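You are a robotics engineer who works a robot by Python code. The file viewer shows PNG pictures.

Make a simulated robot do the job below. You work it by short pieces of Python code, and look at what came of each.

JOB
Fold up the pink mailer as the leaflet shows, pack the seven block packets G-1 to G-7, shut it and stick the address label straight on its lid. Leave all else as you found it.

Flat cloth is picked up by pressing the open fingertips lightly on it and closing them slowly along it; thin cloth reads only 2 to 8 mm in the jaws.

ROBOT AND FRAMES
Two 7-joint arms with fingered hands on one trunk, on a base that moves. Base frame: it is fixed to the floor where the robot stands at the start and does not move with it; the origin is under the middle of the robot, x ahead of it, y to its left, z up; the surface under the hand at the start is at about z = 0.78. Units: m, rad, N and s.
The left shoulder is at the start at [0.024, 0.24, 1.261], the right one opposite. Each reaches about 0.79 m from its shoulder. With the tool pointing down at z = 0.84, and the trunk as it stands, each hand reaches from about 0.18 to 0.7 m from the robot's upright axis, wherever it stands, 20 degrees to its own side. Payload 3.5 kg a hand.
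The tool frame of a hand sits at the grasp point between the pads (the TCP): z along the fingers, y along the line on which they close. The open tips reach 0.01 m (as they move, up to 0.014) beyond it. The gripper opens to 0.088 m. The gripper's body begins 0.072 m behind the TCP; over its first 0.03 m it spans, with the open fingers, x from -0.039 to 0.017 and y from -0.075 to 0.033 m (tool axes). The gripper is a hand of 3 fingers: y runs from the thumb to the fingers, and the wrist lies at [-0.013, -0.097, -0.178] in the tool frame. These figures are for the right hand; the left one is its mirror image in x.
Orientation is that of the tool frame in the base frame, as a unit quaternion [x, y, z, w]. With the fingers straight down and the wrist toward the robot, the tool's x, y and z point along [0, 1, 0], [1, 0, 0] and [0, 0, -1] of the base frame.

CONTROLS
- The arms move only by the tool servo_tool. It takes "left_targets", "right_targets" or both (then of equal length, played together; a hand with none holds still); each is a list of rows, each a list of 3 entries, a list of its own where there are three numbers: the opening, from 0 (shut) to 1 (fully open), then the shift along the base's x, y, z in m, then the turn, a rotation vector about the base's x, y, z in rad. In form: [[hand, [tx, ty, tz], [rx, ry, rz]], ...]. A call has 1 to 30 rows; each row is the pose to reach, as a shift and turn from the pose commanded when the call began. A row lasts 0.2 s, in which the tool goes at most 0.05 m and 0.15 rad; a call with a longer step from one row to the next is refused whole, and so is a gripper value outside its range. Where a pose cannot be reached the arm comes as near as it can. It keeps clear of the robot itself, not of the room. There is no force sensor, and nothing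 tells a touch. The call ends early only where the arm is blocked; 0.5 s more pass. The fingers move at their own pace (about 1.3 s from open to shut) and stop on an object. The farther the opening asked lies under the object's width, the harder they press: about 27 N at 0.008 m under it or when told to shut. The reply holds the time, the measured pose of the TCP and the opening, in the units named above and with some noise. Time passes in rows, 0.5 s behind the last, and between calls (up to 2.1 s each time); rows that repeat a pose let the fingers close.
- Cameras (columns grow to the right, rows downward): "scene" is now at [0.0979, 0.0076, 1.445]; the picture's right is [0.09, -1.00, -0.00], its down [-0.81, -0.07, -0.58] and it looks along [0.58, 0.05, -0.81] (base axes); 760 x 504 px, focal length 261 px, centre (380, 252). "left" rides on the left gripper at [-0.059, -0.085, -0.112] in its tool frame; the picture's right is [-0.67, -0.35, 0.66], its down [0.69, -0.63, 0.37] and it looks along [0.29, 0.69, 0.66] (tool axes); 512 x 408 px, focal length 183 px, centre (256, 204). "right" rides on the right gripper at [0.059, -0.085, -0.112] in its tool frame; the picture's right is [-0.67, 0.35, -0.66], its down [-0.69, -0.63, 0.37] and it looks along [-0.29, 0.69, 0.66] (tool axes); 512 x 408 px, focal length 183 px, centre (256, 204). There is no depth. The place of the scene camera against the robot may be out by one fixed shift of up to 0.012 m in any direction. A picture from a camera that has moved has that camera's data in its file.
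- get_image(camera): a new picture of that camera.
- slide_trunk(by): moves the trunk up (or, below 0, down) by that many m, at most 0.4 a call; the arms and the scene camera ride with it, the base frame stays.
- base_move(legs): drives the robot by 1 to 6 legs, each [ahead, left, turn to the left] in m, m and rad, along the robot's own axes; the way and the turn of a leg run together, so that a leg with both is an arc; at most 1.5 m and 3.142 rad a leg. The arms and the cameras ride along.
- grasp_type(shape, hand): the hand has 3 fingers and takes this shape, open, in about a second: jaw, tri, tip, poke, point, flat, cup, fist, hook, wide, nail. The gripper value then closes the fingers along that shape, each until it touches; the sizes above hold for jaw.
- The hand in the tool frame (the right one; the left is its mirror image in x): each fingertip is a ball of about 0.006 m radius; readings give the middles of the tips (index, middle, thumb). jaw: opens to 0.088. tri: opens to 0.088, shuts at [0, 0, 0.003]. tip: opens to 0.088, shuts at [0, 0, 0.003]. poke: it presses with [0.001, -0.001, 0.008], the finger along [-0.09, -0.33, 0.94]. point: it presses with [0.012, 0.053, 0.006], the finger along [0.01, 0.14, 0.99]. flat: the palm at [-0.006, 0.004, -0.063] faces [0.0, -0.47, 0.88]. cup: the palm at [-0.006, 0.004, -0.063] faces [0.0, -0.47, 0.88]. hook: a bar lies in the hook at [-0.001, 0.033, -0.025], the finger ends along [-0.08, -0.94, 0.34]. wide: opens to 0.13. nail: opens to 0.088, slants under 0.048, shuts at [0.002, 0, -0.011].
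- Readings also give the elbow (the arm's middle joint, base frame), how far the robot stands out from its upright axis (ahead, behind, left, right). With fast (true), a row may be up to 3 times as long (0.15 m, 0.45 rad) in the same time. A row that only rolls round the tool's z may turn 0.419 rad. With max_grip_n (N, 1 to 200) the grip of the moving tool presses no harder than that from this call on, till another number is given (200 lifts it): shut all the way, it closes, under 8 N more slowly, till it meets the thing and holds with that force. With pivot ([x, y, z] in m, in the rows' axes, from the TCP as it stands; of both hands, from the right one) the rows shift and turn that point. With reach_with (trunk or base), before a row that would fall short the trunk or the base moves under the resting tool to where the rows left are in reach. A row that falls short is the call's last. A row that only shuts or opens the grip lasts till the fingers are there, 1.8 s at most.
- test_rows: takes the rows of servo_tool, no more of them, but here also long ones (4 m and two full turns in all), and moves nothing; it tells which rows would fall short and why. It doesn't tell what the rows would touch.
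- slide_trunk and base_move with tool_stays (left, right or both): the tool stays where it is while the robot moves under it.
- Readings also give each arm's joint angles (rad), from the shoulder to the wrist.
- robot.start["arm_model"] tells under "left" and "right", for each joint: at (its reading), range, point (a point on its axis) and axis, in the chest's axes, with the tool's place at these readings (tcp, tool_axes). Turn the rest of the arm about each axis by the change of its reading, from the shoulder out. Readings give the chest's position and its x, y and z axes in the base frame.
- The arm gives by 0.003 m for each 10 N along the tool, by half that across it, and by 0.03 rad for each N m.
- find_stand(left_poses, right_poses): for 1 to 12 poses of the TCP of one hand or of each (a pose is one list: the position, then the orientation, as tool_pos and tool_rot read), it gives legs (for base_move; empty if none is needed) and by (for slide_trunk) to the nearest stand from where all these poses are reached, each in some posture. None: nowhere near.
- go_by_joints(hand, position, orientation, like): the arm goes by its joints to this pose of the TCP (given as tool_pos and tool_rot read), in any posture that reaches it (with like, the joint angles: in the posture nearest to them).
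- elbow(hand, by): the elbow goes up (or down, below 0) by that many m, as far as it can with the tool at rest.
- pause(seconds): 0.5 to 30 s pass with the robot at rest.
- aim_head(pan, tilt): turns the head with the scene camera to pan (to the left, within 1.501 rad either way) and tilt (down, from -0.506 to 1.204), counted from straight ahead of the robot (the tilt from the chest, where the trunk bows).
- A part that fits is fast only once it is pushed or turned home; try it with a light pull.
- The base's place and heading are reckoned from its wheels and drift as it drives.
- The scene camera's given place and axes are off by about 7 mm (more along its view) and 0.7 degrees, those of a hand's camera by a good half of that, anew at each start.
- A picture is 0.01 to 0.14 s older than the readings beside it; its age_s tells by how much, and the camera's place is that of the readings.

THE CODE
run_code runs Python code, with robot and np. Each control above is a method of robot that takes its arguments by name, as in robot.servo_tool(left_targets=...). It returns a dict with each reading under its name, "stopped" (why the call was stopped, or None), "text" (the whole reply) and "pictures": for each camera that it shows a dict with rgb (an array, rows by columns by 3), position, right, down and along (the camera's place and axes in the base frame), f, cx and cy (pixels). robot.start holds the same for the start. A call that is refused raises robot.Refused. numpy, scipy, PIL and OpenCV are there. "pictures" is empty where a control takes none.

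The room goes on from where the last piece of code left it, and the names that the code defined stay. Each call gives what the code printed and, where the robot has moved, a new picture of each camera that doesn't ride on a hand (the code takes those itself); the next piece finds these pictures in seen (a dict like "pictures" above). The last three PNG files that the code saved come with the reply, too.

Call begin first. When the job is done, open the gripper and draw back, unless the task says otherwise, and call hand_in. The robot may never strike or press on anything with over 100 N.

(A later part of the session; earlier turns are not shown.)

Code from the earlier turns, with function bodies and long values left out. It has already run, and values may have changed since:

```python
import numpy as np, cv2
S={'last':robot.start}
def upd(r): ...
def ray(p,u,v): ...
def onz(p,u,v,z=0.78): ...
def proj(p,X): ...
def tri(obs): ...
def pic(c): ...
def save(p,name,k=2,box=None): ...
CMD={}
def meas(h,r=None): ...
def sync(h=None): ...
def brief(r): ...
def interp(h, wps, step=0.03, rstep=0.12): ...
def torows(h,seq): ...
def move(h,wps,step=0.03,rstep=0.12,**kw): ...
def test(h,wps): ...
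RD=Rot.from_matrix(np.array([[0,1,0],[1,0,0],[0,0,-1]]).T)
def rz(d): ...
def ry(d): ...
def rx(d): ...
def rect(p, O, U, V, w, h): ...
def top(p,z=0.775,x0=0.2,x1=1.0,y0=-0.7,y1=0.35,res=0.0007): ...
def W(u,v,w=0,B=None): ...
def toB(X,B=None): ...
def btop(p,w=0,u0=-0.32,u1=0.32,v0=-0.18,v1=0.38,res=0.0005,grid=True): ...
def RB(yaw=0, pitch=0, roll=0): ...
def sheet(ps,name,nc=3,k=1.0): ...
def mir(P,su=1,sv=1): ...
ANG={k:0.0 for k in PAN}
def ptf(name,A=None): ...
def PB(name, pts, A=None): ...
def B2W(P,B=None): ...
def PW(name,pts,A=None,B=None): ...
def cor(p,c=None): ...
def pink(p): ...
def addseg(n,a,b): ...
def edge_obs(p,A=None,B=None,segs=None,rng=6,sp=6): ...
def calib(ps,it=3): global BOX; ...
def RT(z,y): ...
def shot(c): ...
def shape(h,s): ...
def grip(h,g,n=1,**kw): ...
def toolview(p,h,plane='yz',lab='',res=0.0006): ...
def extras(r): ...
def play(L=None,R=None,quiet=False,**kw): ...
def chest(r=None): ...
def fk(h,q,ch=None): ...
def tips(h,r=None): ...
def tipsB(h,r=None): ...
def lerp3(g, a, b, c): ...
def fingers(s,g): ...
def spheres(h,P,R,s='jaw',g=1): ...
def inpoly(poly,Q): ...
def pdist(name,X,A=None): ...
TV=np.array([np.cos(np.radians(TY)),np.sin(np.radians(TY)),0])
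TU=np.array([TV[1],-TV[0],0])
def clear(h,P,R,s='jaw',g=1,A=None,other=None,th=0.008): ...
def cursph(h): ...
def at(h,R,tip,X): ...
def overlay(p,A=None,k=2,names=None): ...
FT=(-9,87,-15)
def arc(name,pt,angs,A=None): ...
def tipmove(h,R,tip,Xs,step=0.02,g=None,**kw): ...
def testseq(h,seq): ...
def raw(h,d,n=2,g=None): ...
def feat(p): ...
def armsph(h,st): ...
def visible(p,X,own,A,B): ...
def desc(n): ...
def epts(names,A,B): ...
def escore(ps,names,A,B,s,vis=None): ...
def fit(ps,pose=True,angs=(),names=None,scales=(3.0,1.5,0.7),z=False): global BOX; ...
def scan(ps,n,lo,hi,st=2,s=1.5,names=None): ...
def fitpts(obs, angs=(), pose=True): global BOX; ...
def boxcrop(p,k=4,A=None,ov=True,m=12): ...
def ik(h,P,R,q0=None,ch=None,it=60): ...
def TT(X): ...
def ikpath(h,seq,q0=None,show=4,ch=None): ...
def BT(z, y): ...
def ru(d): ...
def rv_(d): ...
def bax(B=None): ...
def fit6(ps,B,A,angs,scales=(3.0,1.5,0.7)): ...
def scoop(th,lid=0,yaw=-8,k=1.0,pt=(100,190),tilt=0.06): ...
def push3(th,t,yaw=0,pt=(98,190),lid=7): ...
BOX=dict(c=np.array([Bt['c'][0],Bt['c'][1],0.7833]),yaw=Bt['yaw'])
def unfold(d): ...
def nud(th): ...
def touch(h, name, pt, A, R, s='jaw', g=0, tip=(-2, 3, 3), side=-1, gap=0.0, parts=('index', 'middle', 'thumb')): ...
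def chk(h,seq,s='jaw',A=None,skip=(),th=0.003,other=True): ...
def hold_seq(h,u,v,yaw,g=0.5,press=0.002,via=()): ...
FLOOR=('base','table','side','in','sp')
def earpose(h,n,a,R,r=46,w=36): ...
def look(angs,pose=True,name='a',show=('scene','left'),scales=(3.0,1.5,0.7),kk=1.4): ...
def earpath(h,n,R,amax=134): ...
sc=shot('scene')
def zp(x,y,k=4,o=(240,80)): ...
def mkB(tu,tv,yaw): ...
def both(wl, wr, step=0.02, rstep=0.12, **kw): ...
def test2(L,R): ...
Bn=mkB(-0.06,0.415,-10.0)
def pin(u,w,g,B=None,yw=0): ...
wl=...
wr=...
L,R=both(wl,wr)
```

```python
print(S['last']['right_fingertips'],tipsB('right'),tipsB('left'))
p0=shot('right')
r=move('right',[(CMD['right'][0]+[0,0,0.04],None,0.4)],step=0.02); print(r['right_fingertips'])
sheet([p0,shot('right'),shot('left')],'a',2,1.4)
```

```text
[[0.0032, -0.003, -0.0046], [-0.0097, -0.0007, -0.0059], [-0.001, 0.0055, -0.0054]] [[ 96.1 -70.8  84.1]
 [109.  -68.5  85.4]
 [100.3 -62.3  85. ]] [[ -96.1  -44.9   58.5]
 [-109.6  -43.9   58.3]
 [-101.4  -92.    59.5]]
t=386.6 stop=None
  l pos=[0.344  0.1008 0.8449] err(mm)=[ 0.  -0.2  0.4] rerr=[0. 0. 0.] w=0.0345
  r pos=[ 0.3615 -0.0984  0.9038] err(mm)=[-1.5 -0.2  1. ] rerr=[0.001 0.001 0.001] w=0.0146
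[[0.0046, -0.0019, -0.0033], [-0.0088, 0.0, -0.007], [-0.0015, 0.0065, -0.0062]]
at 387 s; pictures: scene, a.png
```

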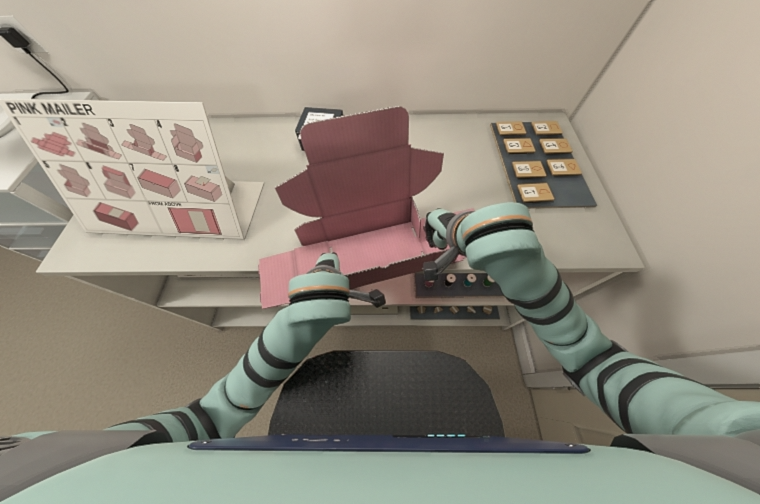

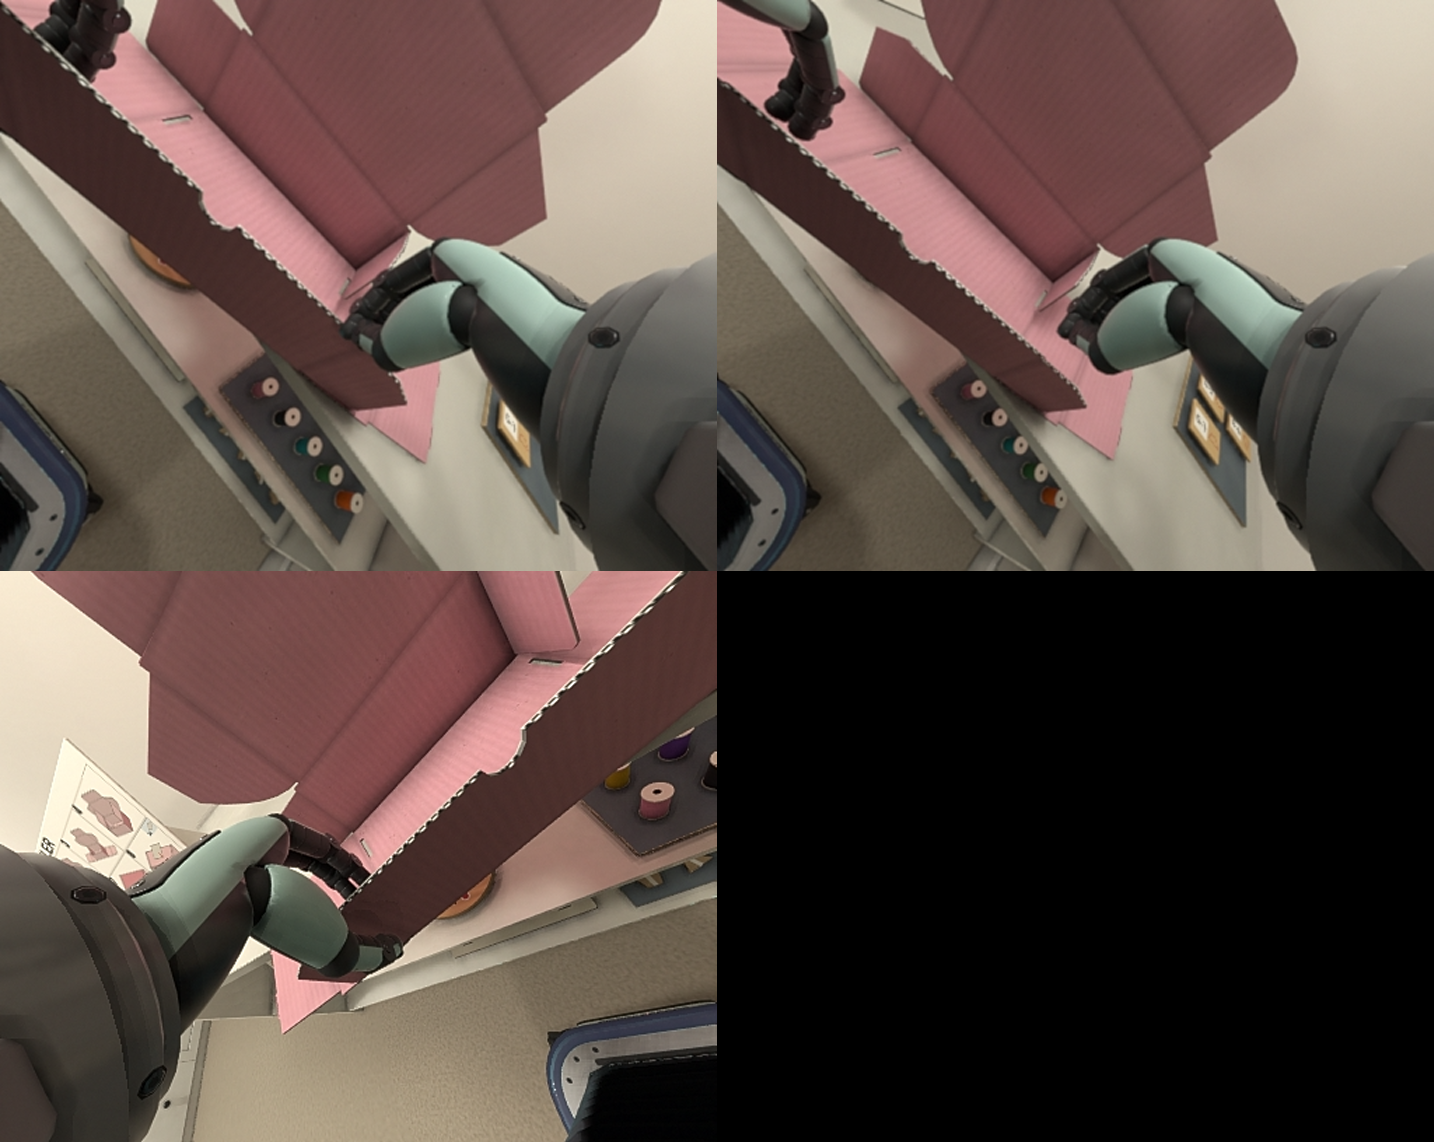

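```python
r=move('right',[(CMD['right'][0]+[0,0,0.02],None,1.0,3)],step=0.02); r=grip('right',1.0,3); print(r['right_fingertips'],r['right_grip_width'])
if r['right_grip_width']<0.07:
    r=shape('right','jaw'); upd(robot.pause(seconds=1)); print(S['last']['right_fingertips'],S['last']['right_grip_width'])
save(shot('right'),'a',1.4)
```

```text
t=390.1 stop=None
  l pos=[0.344  0.1008 0.8448] err(mm)=[ 0.  -0.2  0.3] rerr=[0. 0. 0.] w=0.0345
  r pos=[ 0.3621 -0.0982  0.9244] err(mm)=[-0.9  0.   1.6] rerr=[-0.001  0.001 -0.   ] w=0.0103
[[0.0054, 0.0489, 0.0015], [-0.0089, 0.0497, 0.0029], [0.0003, -0.0505, 0.001]] 0.0829
at 391 s; pictures: scene, a.png
```

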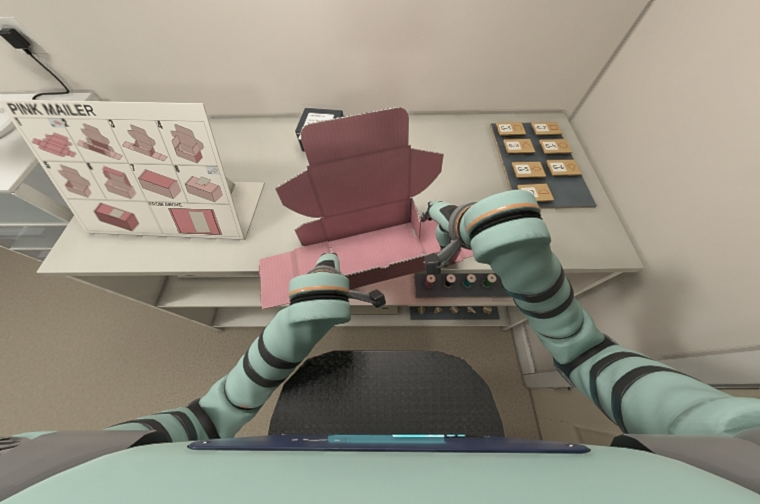

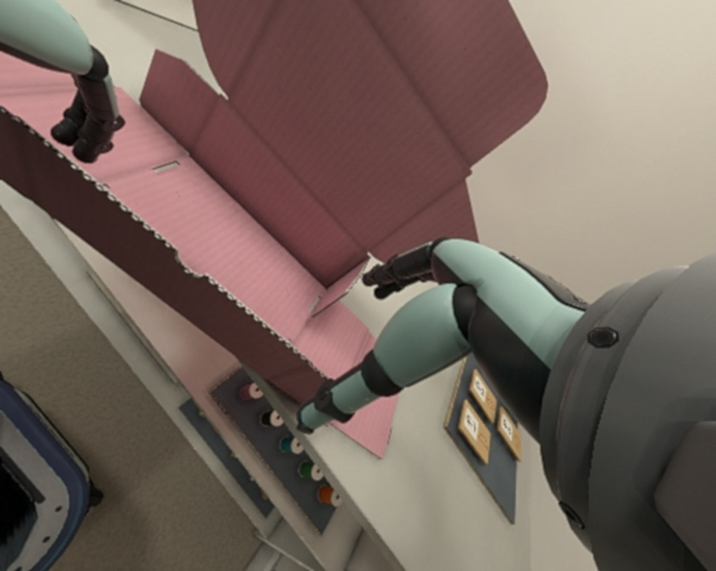

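```python
def opento(h,g):
    r=grip(h,g,2); w=r[h+'_grip_width']; full=0.088 if r[h+'_shape']!='wide' else 0.13
    if abs(w-full*g)>0.008:
        r=grip(h,g,4); w=r[h+'_grip_width']
    t=np.array(r[h+'_fingertips']); assert abs(w-full*g)<0.009 and t[0,1]>t[2,1],(w,t)
    return w
ANG['back']=77; look(['back','lid','front','eFR','eBR'],name=None)
print(opento('right',0.4))
r=move('right',[pin(0.10,0.125,0.4),pin(0.10,0.055,0.4)],step=0.015)
r=move('left',[pin(-0.10,0.055,0.4)],step=0.015)
L,R=both([(None,None,0.0)],[(None,None,0.0)]); r=play(L=L,R=R,quiet=True,max_grip_n=15); print(r['left_fingertips'],r['right_fingertips'])
ts=np.linspace(0.125,1,8); Bs=[dict(c=BOX['c']+(Bn['c']-BOX['c'])*t,yaw=BOX['yaw']+(Bn['yaw']-BOX['yaw'])*t) for t in ts]
L,R=both([pin(-0.10,0.056,0,B) for B in Bs],[pin(0.10,0.056,0,B) for B in Bs])
r=play(L=L,R=R); BOX=Bn
print(opento('left',0.4),opento('right',0.4))
L,R=both([pin(-0.10,0.125,0.4),(W(-0.12,-0.05,0.135),RB(-20),0.4)],[pin(0.10,0.125,0.4),(W(0.20,-0.07,0.135),RB(40),0.4)]); r=play(L=L,R=R)
_=look(['back','lid','front','eFR','eBR'],show=('scene','left')); print(TT(BOX['c']))
```

```text
fit [0.4219 0.0068 0.7833] 5.36 {'back': 76.3, 'lid': 3.8, 'front': 89.2, 'eFR': -1.8, 'eBR': 93.3} score 0.405
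0.0344
t=394.8 stop=None
  l pos=[0.344  0.1006 0.8448] err(mm)=[ 0.  -0.4  0.3] rerr=[0. 0. 0.] w=0.0345
  r pos=[ 0.3595 -0.0984  0.84  ] err(mm)=[-1.6  1.   1.7] rerr=[-0.001 -0.001 -0.   ] w=0.0344
t=395.5 stop=None
  l pos=[0.341  0.0998 0.8392] err(mm)=[-1.4  0.1  0.9] rerr=[ 0.007 -0.001  0.001] w=0.0345
  r pos=[ 0.3595 -0.0983  0.8401] err(mm)=[-1.6  1.1  1.8] rerr=[-0.001 -0.001 -0.   ] w=0.0344
[[-0.0065, 0.0035, 0.0029], [0.009, 0.0031, 0.0023], [-0.0001, -0.0084, 0.0026]] [[0.0045, 0.0012, 0.0027], [-0.0087, 0.003, 0.0018], [0.0003, -0.0074, 0.0032]]
t=399.9 stop=None
  l pos=[0.3649 0.0974 0.8383] err(mm)=[-2.1  0.4 -1. ] rerr=[ 0.006 -0.     0.   ] w=0.0
  r pos=[ 0.332  -0.099   0.8422] err(mm)=[-0.3  0.9  2.9] rerr=[-0.004  0.002 -0.002] w=0.0
0.0354 0.0309
  extra: {'right hand out of reach, approached as far as the arm can': "row 8 (row 8: the arm would meet the robot's body; short by 0.017 m and 0.122 rad)"}
!! at rows 0 .. 10
t=409.2 stop=None
  l pos=[0.381  0.1075 0.915 ] err(mm)=[-9.7 -5.7 -3.3] rerr=[0.002 0.001 0.115] w=0.0354
  r pos=[ 0.3262 -0.148   0.9151] err(mm)=[10.8 50.5 -3.2] rerr=[ 0.001 -0.003 -0.344] w=0.0309
Traceback (most recent call last):
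  File "code70", line 17, in <module>
    L,R=both([pin(-0.10,0.125,0.4),(W(-0.12,-0.05,0.135),RB(-20),0.4)],[pin(0.10,0.125,0.4),(W(0.20,-0.07,0.135),RB(40),0.4)]); r=play(L=L,R=R)
                                                                                                                                  ~~~~^^^^^^^^^
  File "code16", line 23, in play
    raise RuntimeError('move ended short')
RuntimeError: move ended short
at 409 s; pictures: scene
```

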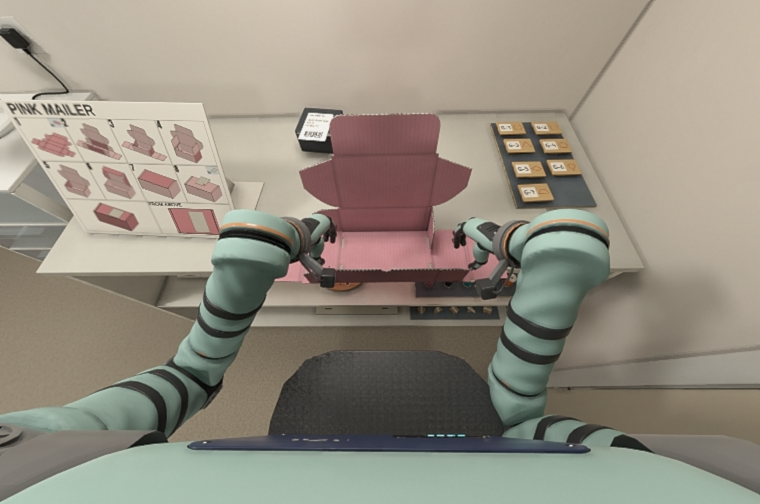

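```python
def settle():
    upd(robot.pause(seconds=1.5)); sync()
settle()
r=move('left',[(CMD['left'][0]+[0,0,0.02],None)],quiet=True); r=move('right',[(CMD['right'][0]+[0,0,0.02]+TV*0.02,None)],quiet=True)
r=upd(robot.base_move(legs=[[-0.07,0,0]],tool_stays='both')); print(extras(r),r['stopped'],r['robot x, y, heading']); settle()
r=upd(robot.elbow(hand='right',by=0.06)); print(TT(r['right_elbow']),TT(r['left_elbow']),r['stands out'],r['right_joint angles'],r['left_joint angles'])
_=look(['back','lid','front','eFR','eBR'],show=('scene','left')); print(TT(BOX['c']))
```

```text
{} None [-0.0636, 0.0688, -0.177]
[0.317 0.125 0.953] [-0.355  0.114  0.917] [0.495, 0.255, 0.359, 0.453] [0.515, 0.574, -0.358, 2.234, 1.222, -2.049, 1.162] [0.487, 0.262, -0.358, 2.246, 1.075, -2.346, 1.288]
fit [ 0.4168 -0.0129  0.7833] -9.35 {'back': 77.8, 'lid': 2.6, 'front': 86.4, 'eFR': 2.3, 'eBR': 95.8} score 0.354
[-0.06   0.413  0.783]
at 418 s; pictures: scene, a.png
```

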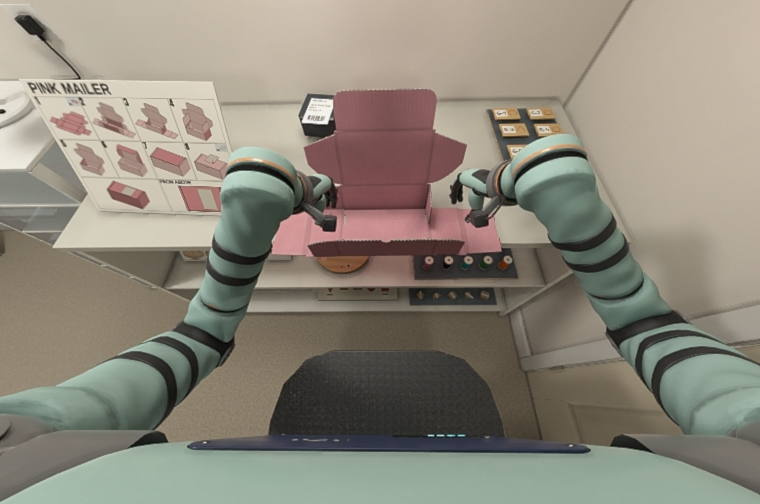

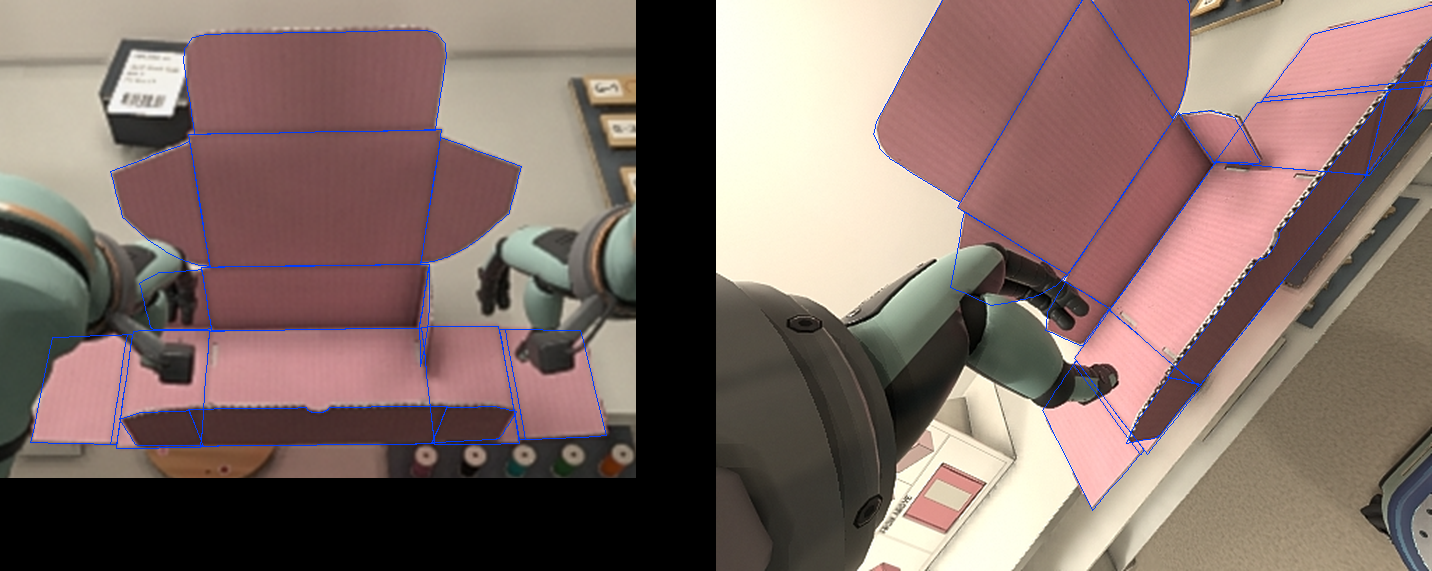

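```python
GP=0.12
def earpose(h,n,a,R,r=48,w=18):
    s=1 if n[-1]=='R' else -1; sv=1 if n[1]=='B' else -1
    return touch(h,n,(s*(112+r),sv*(69.7+w)),dict(ANG,**{n:a}),R,g=GP,tip=(-2,6,3))
sq=hold_seq('left',-0.025,0.012,-72,g=0.95,press=0.001); print(chk('left',sq,skip=FLOOR)); assert testseq('left',sq)
Re=RB(82,20); ANG['front']=88
pre=earpose('right','eFR',-14,Re)
sq2=interp('right',[(W(0.215,-0.09,0.12),Re,GP),(W(0.20,-0.11,0.03),Re,GP),(pre,Re,GP)],0.02); print(chk('right',sq2))
go=[(earpose('right','eFR',a,Re),Re,GP) for a in (0,9,18,27,36,45)]
for a in (45,90,136): P=earpose('right','eFR',a,Re); print(np.round(toB(P)*1000),clear('right',P,Re,'jaw',GP,dict(ANG,eFR=a),spheres('left',*sq[-1][:2],'jaw',0.95),0.008))
assert testseq('right',sq2+go)
r=play(L=sq); print(tipsB('left'))
r=play(R=sq2); print(r['right_grip_width'])
r=move('right',go,step=0.008)
ANG.update(eFR=42,front=90); _=look(['front','eFR'],show=('scene','left'))
```

```text
{}
test left : every row is in reach
{}
[174. -61.  19.] {'eFR:middle': 0, 'eFR:middle_tip': 6, 'sideR:thumb_tip': 7}
[145. -25.  20.] {'eFR:middle': 0, 'eFR:middle_tip': 6}
[ 96. -27.  20.] {'eFR:index': 0, 'eFR:index_tip': 1, 'eFR:middle': 8}
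test right : every row is in reach
t=421.9 stop=None
  l pos=[0.4312 0.0093 0.7912] err(mm)=[-1.5 -0.5  6.9] rerr=[-0.013 -0.009  0.003] w=0.0818
  r pos=[ 0.3461 -0.1538  0.9342] err(mm)=[-1.6 -0.7  0.1] rerr=[ 0.    -0.003 -0.002] w=0.0309
[[ 21.9  20.9   5.8]
 [ 18.1  34.3   5.4]
 [-71.3  -4.2   5.3]]
t=425.9 stop=None
  l pos=[0.4314 0.011  0.7913] err(mm)=[-1.3  1.2  7. ] rerr=[-0.017 -0.007  0.001] w=0.0785
  r pos=[ 0.2892 -0.1541  0.8008] err(mm)=[ 0.2  0.3 -0.2] rerr=[-0.001  0.006  0.002] w=0.0111
0.0111
t=428.0 stop=None
  l pos=[0.4329 0.0073 0.7911] err(mm)=[ 0.2 -2.5  6.8] rerr=[-0.016 -0.007  0.001] w=0.0801
  r pos=[ 0.3267 -0.176   0.8018] err(mm)=[-1.7 -1.4 -0.7] rerr=[ 0.003 -0.     0.001] w=0.0099
fit [ 0.4215 -0.018   0.7833] -7.11 {'front': 95.8, 'eFR': 40.6} score 0.374
at 428 s; pictures: scene, a.png
```

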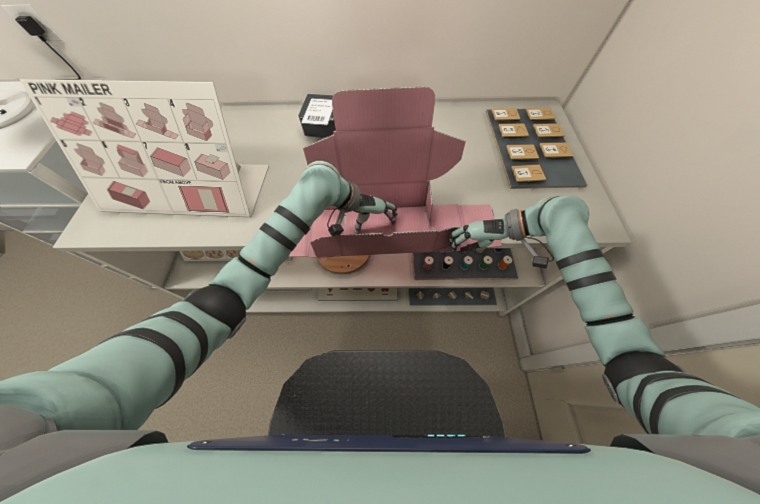

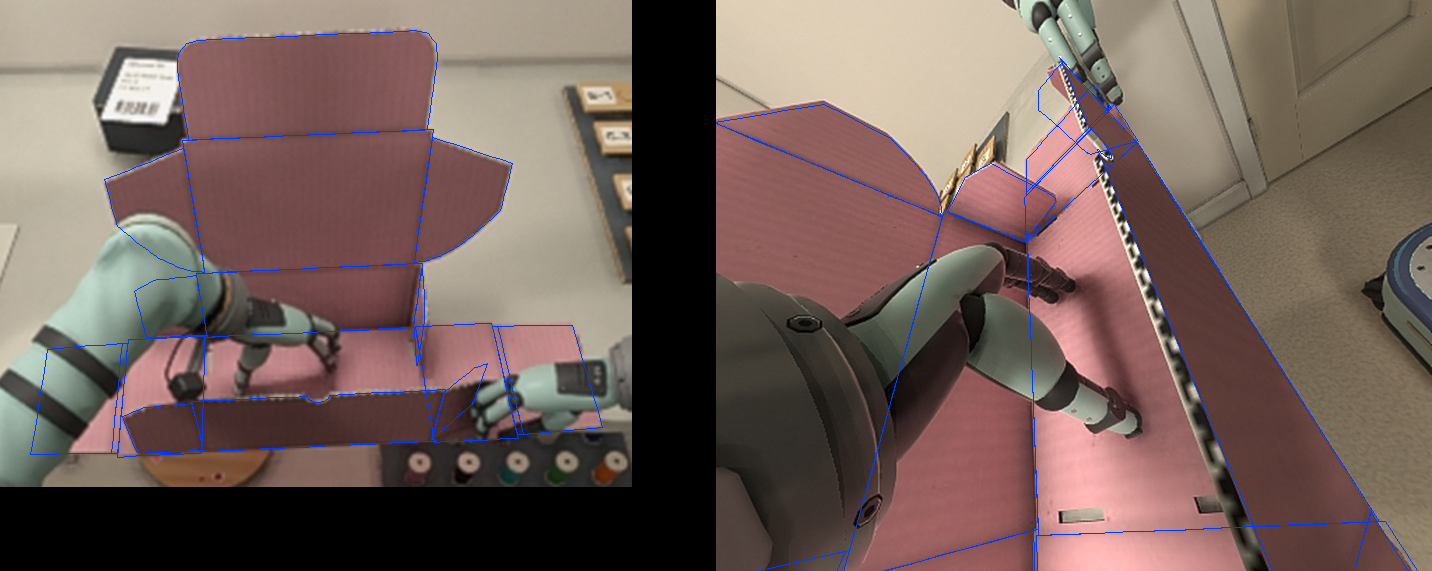

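```python
ps=S['ps']; scan(list(ps.values()),'eFR',0,60,names=['eFR']); fit(list(ps.values()),angs=['front','eFR'],scales=(1.5,0.7)); print(tipsB('right'))
sheet([np.array(overlay(ps['scene'],k=8).crop((400*8,195*8,510*8,270*8))),np.array(overlay(ps['right'],k=2.5,names=['eFR']).crop((250,350,1050,950)))],'a',2)
save(ps['left'],'b',5,(210,20,320,130))
```

```text
scan eFR 20.0 0.424 median 0.299
fit [ 0.4215 -0.018   0.7833] -7.1 {'front': 95.8, 'eFR': 20.0} score 0.382
[[156.6 -77.6  18.4]
 [161.1 -63.6  18.3]
 [177.2 -75.5  13.1]]
at 428 s; pictures: a.png, b.png
```

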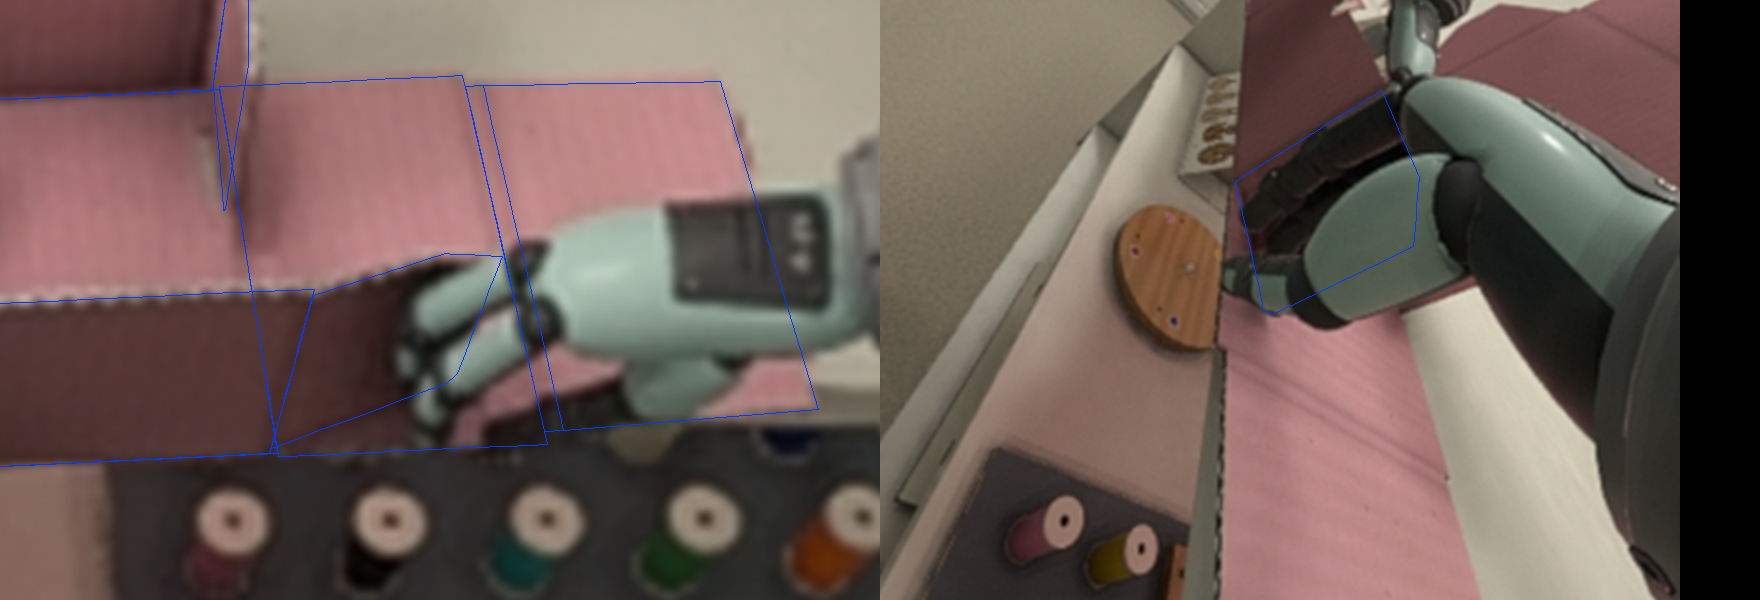

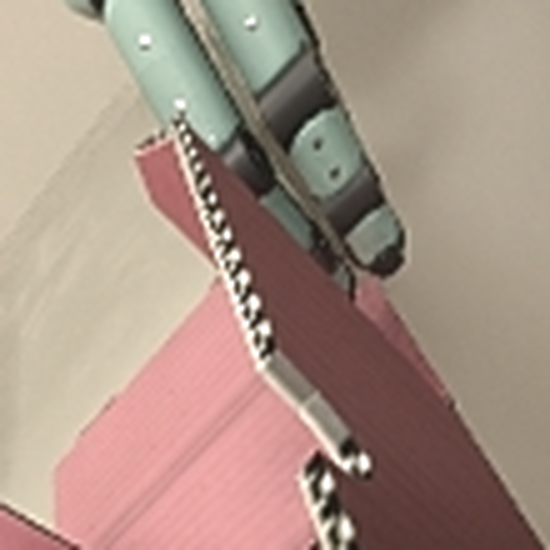

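```python
r=move('right',[(W(0.165,-0.105,0.02),None),(W(0.20,-0.14,0.04),None)],step=0.015,quiet=True)
opento('right',0.5); shape('right','flat'); upd(robot.pause(seconds=0.6)); print(S['last']['right_fingertips'])
ANG.update(eFR=5,front=89); look(['front','eFR','back'],name=None)
def earflat(h,n,a,r=47,w=15,pitch=14):
    s=1 if n[-1]=='R' else -1; sv=1 if n[1]=='B' else -1
    yw=40+0.55*max(a,0) if sv<0 else 135-0.45*max(a,0)
    R=RB(s*yw,pitch); return touch(h,n,(s*(112+r),sv*(69.7+w)),dict(ANG,**{n:a}),R,s='flat',g=1,tip=FT),R,1
for a in (-15,0,45,90,115,138):
    P,R,_=earflat('right','eFR',a); print(a,np.round(toB(P+R.apply(np.array(FT)/1000))*1000),clear('right',P,R,'flat',1,dict(ANG,eFR=max(a,0)),cursph('left'),0.008))
P,R,_=earflat('right','eFR',-18); sq2=interp('right',[(P+[0,0,0.01]-bax()[1]*0.02,R,1),(P,R,1)],0.02); print(chk('right',sq2,'flat'))
go=[earflat('right','eFR',a) for a in (0,9,18,27,36,45,54,63)]
testseq('right',sq2+go+[earflat('right','eFR',a) for a in (80,100,120,138)])
```

```text
[[0.01, 0.0808, -0.0202], [-0.0084, 0.0888, -0.0165], [0.0339, 0.0473, -0.0384]]
fit [ 0.4208 -0.0179  0.7833] -7.13 {'front': 90.1, 'eFR': 4.6, 'back': 78.4} score 0.38
-15 [155. -89.  15.] {}
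0 [159. -77.  15.] {'eFR:middle_tip': 0}
45 [151. -42.  15.] {'eFR:middle_tip': 0}
90 [120. -23.  15.] {'eFR:index_tip': 8, 'eFR:middle_tip': 0}
115 [ 99. -24.  15.] {'eFR:index_tip': 4, 'eFR:middle_tip': 0}
138 [ 82. -32.  15.] {'eFR:index_tip': 0, 'eFR:middle_tip': 0}
{}
test right : every row is in reach
at 437 s; pictures: scene
```

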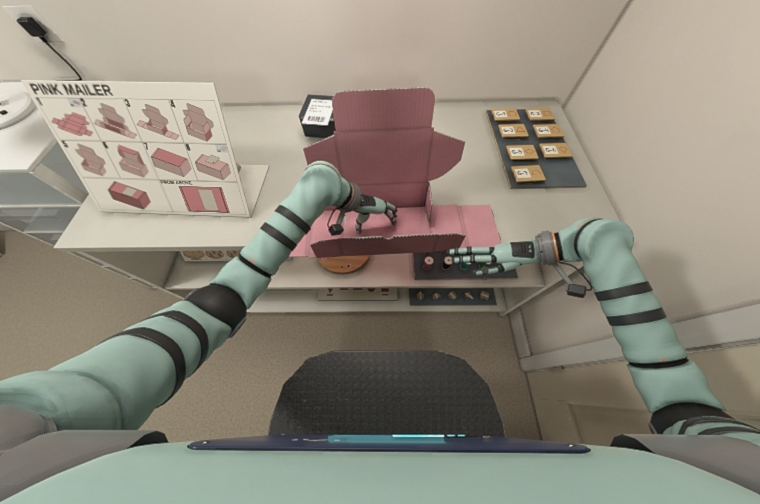

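```python
r=move('left',[(CMD['left'][0]-[0,0,0.002],None,None,2)],quiet=True)
r=play(R=sq2,quiet=True); r=move('right',go,step=0.008); print(tipsB('right'),tipsB('left'))
ANG.update(eFR=58,front=90); _=look(['front','eFR'],show=('scene','left'))
```

```text
t=445.9 stop=None
  l pos=[0.4324 0.0081 0.7914] err(mm)=[-0.3 -1.7  9.1] rerr=[-0.019 -0.009 -0.007] w=0.0739
  r pos=[ 0.3315 -0.2242  0.7637] err(mm)=[-1.6  0.2  1.1] rerr=[ 0.005 -0.001 -0.001] w=0.0807
[[143.6 -53.8  19.8]
 [139.1 -32.7  15.6]
 [171.7 -86.   29.3]] [[ 19.4  16.2   6.2]
 [ 15.6  29.1   5.5]
 [-69.7  -4.4   5.9]]
fit [ 0.4213 -0.0178  0.7833] -7.09 {'front': 89.5, 'eFR': 58.1} score 0.333
at 447 s; pictures: scene, a.png
```

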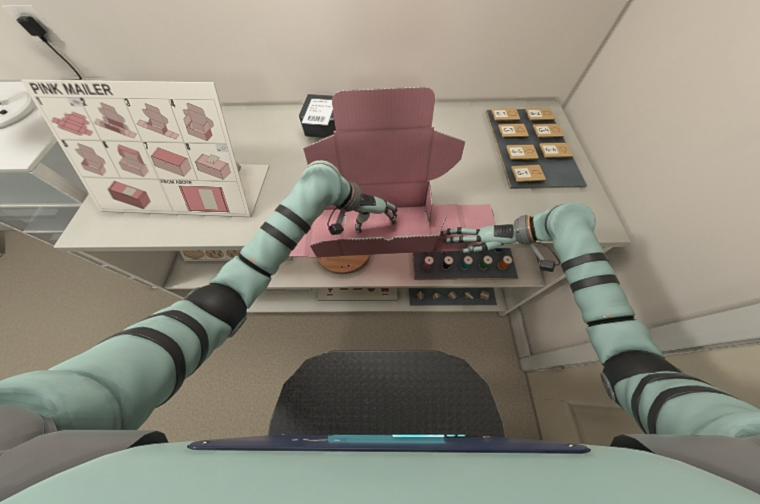

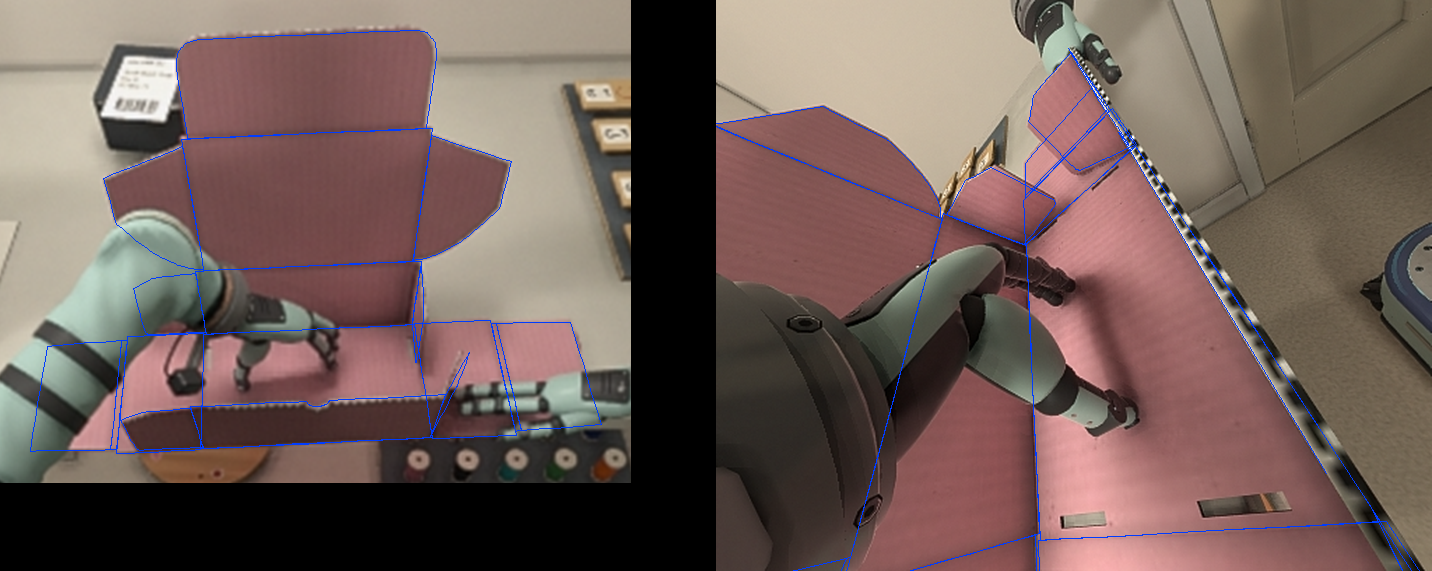

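```python
ANG['front']=90
r=move('right',[earflat('right','eFR',a) for a in (72,81,90,99,108,117,125,132,137,137)],step=0.008); print(tipsB('right'))
ANG.update(eFR=133); look(['front','eFR'],name=None); ANG['front']=90
P,R,_=earflat('right','eFR',70)
r=move('right',[earflat('right','eFR',a,w=14) for a in (128,118,108,98,88,78,70)]+[(P+bax()[0]*0.03+[0,0,0.01],R,1)],step=0.012)
ANG.update(eFR=86,front=88); _=look(['front','eFR','eBR','back'],show=('scene','left'))
```

```text
t=453.2 stop=None
  l pos=[0.4326 0.0086 0.7911] err(mm)=[-0.1 -1.2  8.8] rerr=[-0.018 -0.007 -0.007] w=0.0727
  r pos=[ 0.3947 -0.176   0.7628] err(mm)=[-1.5 -0.3  0.1] rerr=[ 0.001  0.    -0.005] w=0.0807
[[ 99.3 -46.8  18.6]
 [ 82.  -33.8  17.5]
 [141.6 -53.1  28.2]]
fit [ 0.4198 -0.0163  0.7833] -7.25 {'front': 82.4, 'eFR': 137.6} score 0.323
t=458.6 stop=None
  l pos=[0.4326 0.0084 0.7912] err(mm)=[-0.1 -1.4  8.9] rerr=[-0.019 -0.009 -0.007] w=0.0729
  r pos=[ 0.3329 -0.2492  0.7753] err(mm)=[-3.6  1.2  2.6] rerr=[-0.    -0.     0.001] w=0.0807
fit [ 0.422  -0.0179  0.7833] -7.21 {'front': 80.8, 'eFR': 86.3, 'eBR': 95.3, 'back': 79.1} score 0.356
at 459 s; pictures: scene, a.png
```

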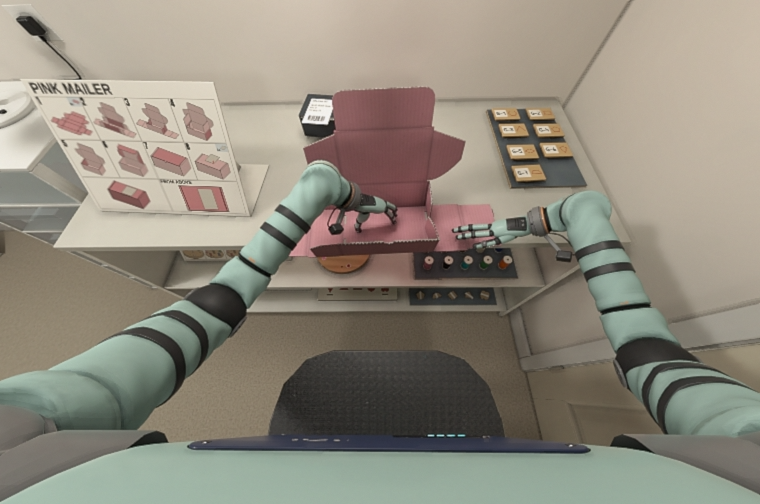

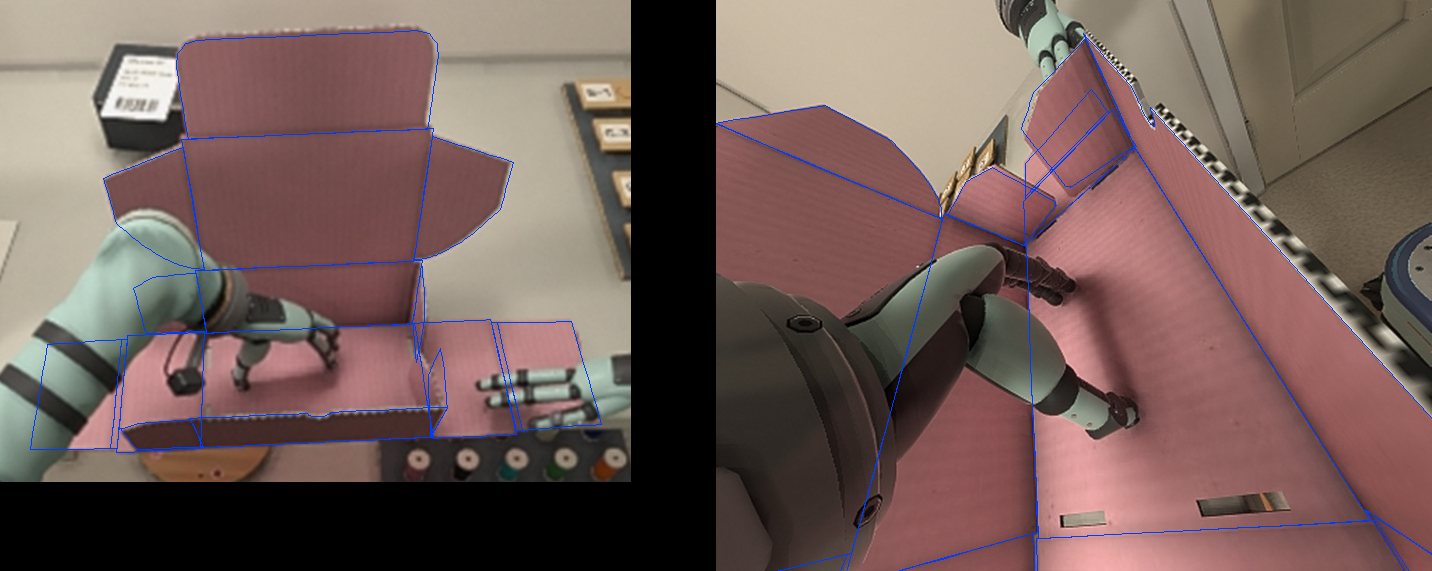

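```python
ANG['eFR']=90
LBR=np.array([0.5375,0.3257,0.78]);LTR=np.array([0.6847,0.2898,1.038]);LBL=np.array([0.622,0.739,0.78])
def leafdist(X):
    a=LBL-LBR;b=LTR-LBR;s=np.clip((X-LBR)@a/(a@a),0,1);t=np.clip((X-LBR)@b/(b@b),0,1); return np.linalg.norm(X-LBR-s[:,None]*a-t[:,None]*b,axis=1)
_clear0=clear
def clear(h,P,R,s='jaw',g=1,A=None,other=None,th=0.008):
    res=_clear0(h,P,R,s,g,A,other,th); X,rad,lab=spheres(h,P,R,s,g); d=leafdist(X)-rad
    if d.min()<0.025: res['LEAFLET:'+str(lab[d.argmin()])]=round(d.min()*1000)
    return res
r=move('right',[(CMD['right'][0]+[0,0,0.12],None)],step=0.025,quiet=True); shape('right','jaw')
wl=[(CMD['left'][0]+[0,0,0.02],None,0.5),(W(-0.04,0.0,0.125),RB(-60),0.5),(W(-0.22,-0.06,0.13),RB(-50),0.5)]
sq=interp('left',wl,0.025); print(chk('left',sq,skip=FLOOR)); assert testseq('left',sq); r=play(L=sq,quiet=True); print(opento('right',0.95))
sq=hold_seq('right',0.02,0.012,72,g=0.95,press=0.0,via=[(W(0.15,-0.02,0.135),RB(72),0.95)]); print(chk('right',sq,skip=FLOOR)); assert testseq('right',sq)
r=play(R=sq); print(tipsB('right'))
def earjaw(h,n,a,yw,pt,ro,r=48,w=18):
    s=1 if n[-1]=='R' else -1; sv=1 if n[1]=='B' else -1; R=RB(yw,pt,ro)
    return touch(h,n,(s*(112+r),sv*(69.7+w)),dict(ANG,**{n:a}),R,g=GP,tip=(-2,6,3)),R,GP
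for a,yw,pt,ro in [(-12,-90,15,-15),(0,-90,15,15),(0,-90,15,-15),(25,-90,20,-15),(50,-90,30,-10),(90,-85,45,0),(135,-75,45,0)]:
    P,R,_=earjaw('left','eBL',a,yw,pt,ro); print(a,ro,np.round(toB(P)*1000),clear('left',P,R,'jaw',GP,dict(ANG,eBL=max(a,0)),cursph('right'),0.008))
for a in (-15,0,45,90,115,138):
    P,R,_=earflat('left','eFL',a); print(a,clear('left',P,R,'flat',1,dict(ANG,eFL=max(a,0),eBL=90),cursph('right'),0.008))
```

```text
{}
test left : every row is in reach
0.083
{}
test right : every row is in reach
t=473.6 stop=None
  l pos=[0.3896 0.2062 0.9151] err(mm)=[-0.5 -1.6  1.8] rerr=[ 0.004 -0.007 -0.   ] w=0.0449
  r pos=[ 0.4302 -0.0384  0.7915] err(mm)=[-1.2  0.9  8.2] rerr=[ 0.015 -0.014  0.001] w=0.0837
[[-27.3  20.7   5.8]
 [-24.3  34.    6.8]
 [ 64.5  -3.4   4.8]]
-12 -15 [-163.   95.   15.] {'table:thumb_tip': 6, 'LEAFLET:wrist': -13}
0 15 [-166.  111.   11.] {'eBL:index': -2, 'eBL:palm': -1, 'table:index_tip': 5, 'table:thumb_tip': 1}
0 -15 [-167.   87.   17.] {'eBL:index': 1, 'eBL:index_tip': 0, 'eBL:thumb_tip': 6, 'table:thumb_tip': 7, 'LEAFLET:wrist': -15}
25 -15 [-170.   67.   20.] {'eBL:index': 0, 'eBL:index_tip': 1, 'sideL:thumb_tip': 8, 'LEAFLET:wrist': -19}
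50 -10 [-162.   46.   23.] {'eBL:index': 0, 'eBL:index_tip': 0, 'eBL:middle': 1, 'eBL:middle_tip': 3, 'LEAFLET:wrist': -7}
90 0 [-133.   23.   25.] {'eBL:index': 8, 'eBL:index_tip': 3, 'eBL:middle': 1, 'eBL:middle_tip': 0}
135 0 [-95.  25.  24.] {'eBL:middle': 2, 'eBL:middle_tip': 0}
-15 {}
0 {'eFL:middle': 8, 'eFL:middle_tip': 0}
45 {'eFL:middle_tip': 0}
90 {'eFL:index_tip': 8, 'eFL:middle_tip': 0}
115 {'eFL:index_tip': 4, 'eFL:middle_tip': 0}
138 {'eFL:index_tip': 0, 'eFL:middle_tip': 0}
at 474 s; pictures: scene
```

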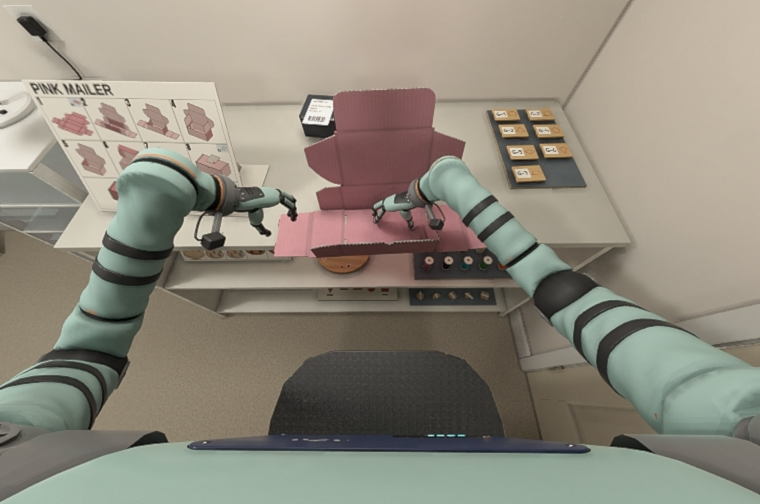

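```python
def sched(a):
    return float(np.interp(a,[0,40,90,135],[-88,-85,-80,-72])),float(np.interp(a,[0,25,60,90],[3,8,25,42])),float(np.interp(a,[0,25,60],[-12,-10,0]))
def ebl(a,w=17): return earjaw('left','eBL',a,*sched(a),w=w)
for a in (-14,0,15,30,45,60,75,90,115,138):
    P,R,_=ebl(a); print(a,np.round(toB(P)*1000),clear('left',P,R,'jaw',GP,dict(ANG,eBL=max(a,0)),cursph('right'),0.007))
P,R,_=ebl(-14); U_,V_,Z_=bax()
sq2=interp('left',[(W(-0.225,-0.02,0.10),RB(-75),GP),(W(-0.212,0.03,0.04),RB(-85),GP),(P-U_*0.045+Z_*0.012,RB(-88,0,-5),GP),(P,R,GP)],0.015); print(chk('left',sq2))
go=[ebl(a) for a in (0,9,18,27,36,45,54,63)]
ikpath('left',sq2+go); testseq('left',sq2+go)
```

```text
-14 [-161.   97.   15.] {'table:middle_tip': 7, 'LEAFLET:wrist': 23}
0 [-166.   86.   17.] {'eBL:index': 0, 'eBL:index_tip': 0, 'eBL:palm': 6, 'eBL:thumb_tip': 5, 'dustL:index': 5, 'dustL:palm': 1, 'LEAFLET:wrist': 23}
15 [-170.   77.   18.] {'eBL:index': 0, 'eBL:index_tip': 3, 'dustL:index': 5, 'dustL:palm': 0, 'LEAFLET:wrist': 20}
30 [-171.   66.   20.] {'eBL:index': 0, 'eBL:index_tip': 4, 'dustL:palm': 5, 'LEAFLET:wrist': 23}
45 [-169.   53.   21.] {'eBL:index': 0, 'eBL:index_tip': 4, 'eBL:middle': 5}
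60 [-160.   39.   23.] {'eBL:index': 0, 'eBL:index_tip': 3, 'eBL:middle': 1, 'eBL:middle_tip': 6}
75 [-147.   29.   24.] {'eBL:index': 3, 'eBL:index_tip': 2, 'eBL:middle': 0, 'eBL:middle_tip': 1}
90 [-133.   23.   24.] {'eBL:index': 6, 'eBL:index_tip': 2, 'eBL:middle': 1, 'eBL:middle_tip': 0}
115 [-112.   20.   24.] {'eBL:index_tip': 6, 'eBL:middle': 1, 'eBL:middle_tip': 0}
138 [-93.  25.  23.] {'eBL:middle': 1, 'eBL:middle_tip': 0}
{'eBL:middle': (-5, 12), 'eBL:middle_tip': (3, 12), 'eBL:index': (-4, 13), 'LEAFLET:wrist': (14, 14)}
   0 [ 0.37  0.68 -0.13  2.05  1.6  -1.78  0.23] err 0.0 elbow [-0.479  0.079  0.959] wrist [-0.36   0.31   1.084]
   8 [ 0.6   0.53 -0.19  1.41  1.76 -1.84 -0.51] err 0.0 elbow [-0.427  0.148  0.966] wrist [-0.369  0.426  1.011]
   17 [ 1.17  0.33 -0.34  0.25  1.86 -1.72 -1.05] err 7.0 elbow [-0.324  0.264  1.073] wrist [-0.34   0.533  0.973]
   26 [ 0.68  0.67 -0.62  1.13  2.36 -1.22 -1.18] err 0.0 elbow [-0.45   0.161  0.993] wrist [-0.382  0.43   0.922]
   max err mm 12.2
test left : left hand would fall short: row 18, 19 (row 18: the arm is stretched; short by 0.006 m and 0.017 rad; another posture of the arm reaches the last pose; with reach_with the robot looks for a place from which the rows are in reach)
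at 474 s; pictures: scene
```

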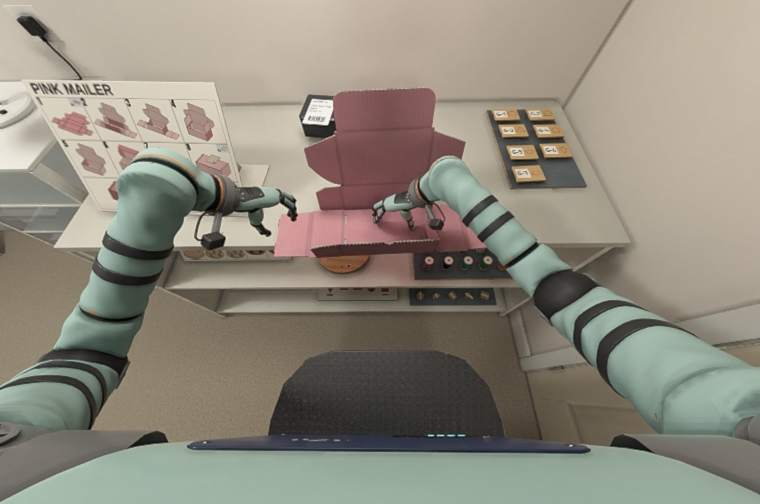

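```python
def pull(a,w=17):
    R=RB(float(np.interp(a,[0,75],[-12,-5])),-8,float(np.interp(a,[0,75],[0,12])))
    return touch('left','eBL',(-(112+49),69.7+w),dict(ANG,eBL=a),R,g=0.42,tip=(5,25,3),parts=('index','middle')),R,0.42
for a in (-10,0,25,50,75):
    P,R,_=pull(a); print(a,np.round(toB(P)*1000),clear('left',P,R,'jaw',0.42,dict(ANG,eBL=max(a,0)),cursph('right'),0.007))
P,R,_=pull(-10)
sq2=interp('left',[(W(-0.225,0.0,0.10),RB(-20),0.42),(P-U_*0.048+Z_*0.02,R,0.42),(P-U_*0.045,R,0.42),(P,R,0.42)],0.015); print(chk('left',sq2))
go=[pull(a) for a in (0,9,18,27,36,45,54,63,70,75)]
testseq('left',sq2+go)
```

```text
-10 [-169.   66.   20.] {'eBL:palm': 7, 'dustL:palm': 2}
0 [-171.   58.   22.] {'eBL:index': 3, 'eBL:index_tip': 0, 'eBL:middle_tip': 3, 'eBL:palm': 4, 'dustL:palm': 5}
25 [-169.   37.   26.] {'eBL:index': 0, 'eBL:index_tip': 1, 'eBL:palm': 3}
50 [-162.   22.   29.] {'eBL:index': 0, 'eBL:index_tip': 7, 'eBL:palm': 3}
75 [-151.    8.   32.] {'eBL:index': 0, 'eBL:palm': 4}
{'dustL:palm': (2, 15)}
test left : every row is in reach
at 474 s; pictures: scene
```

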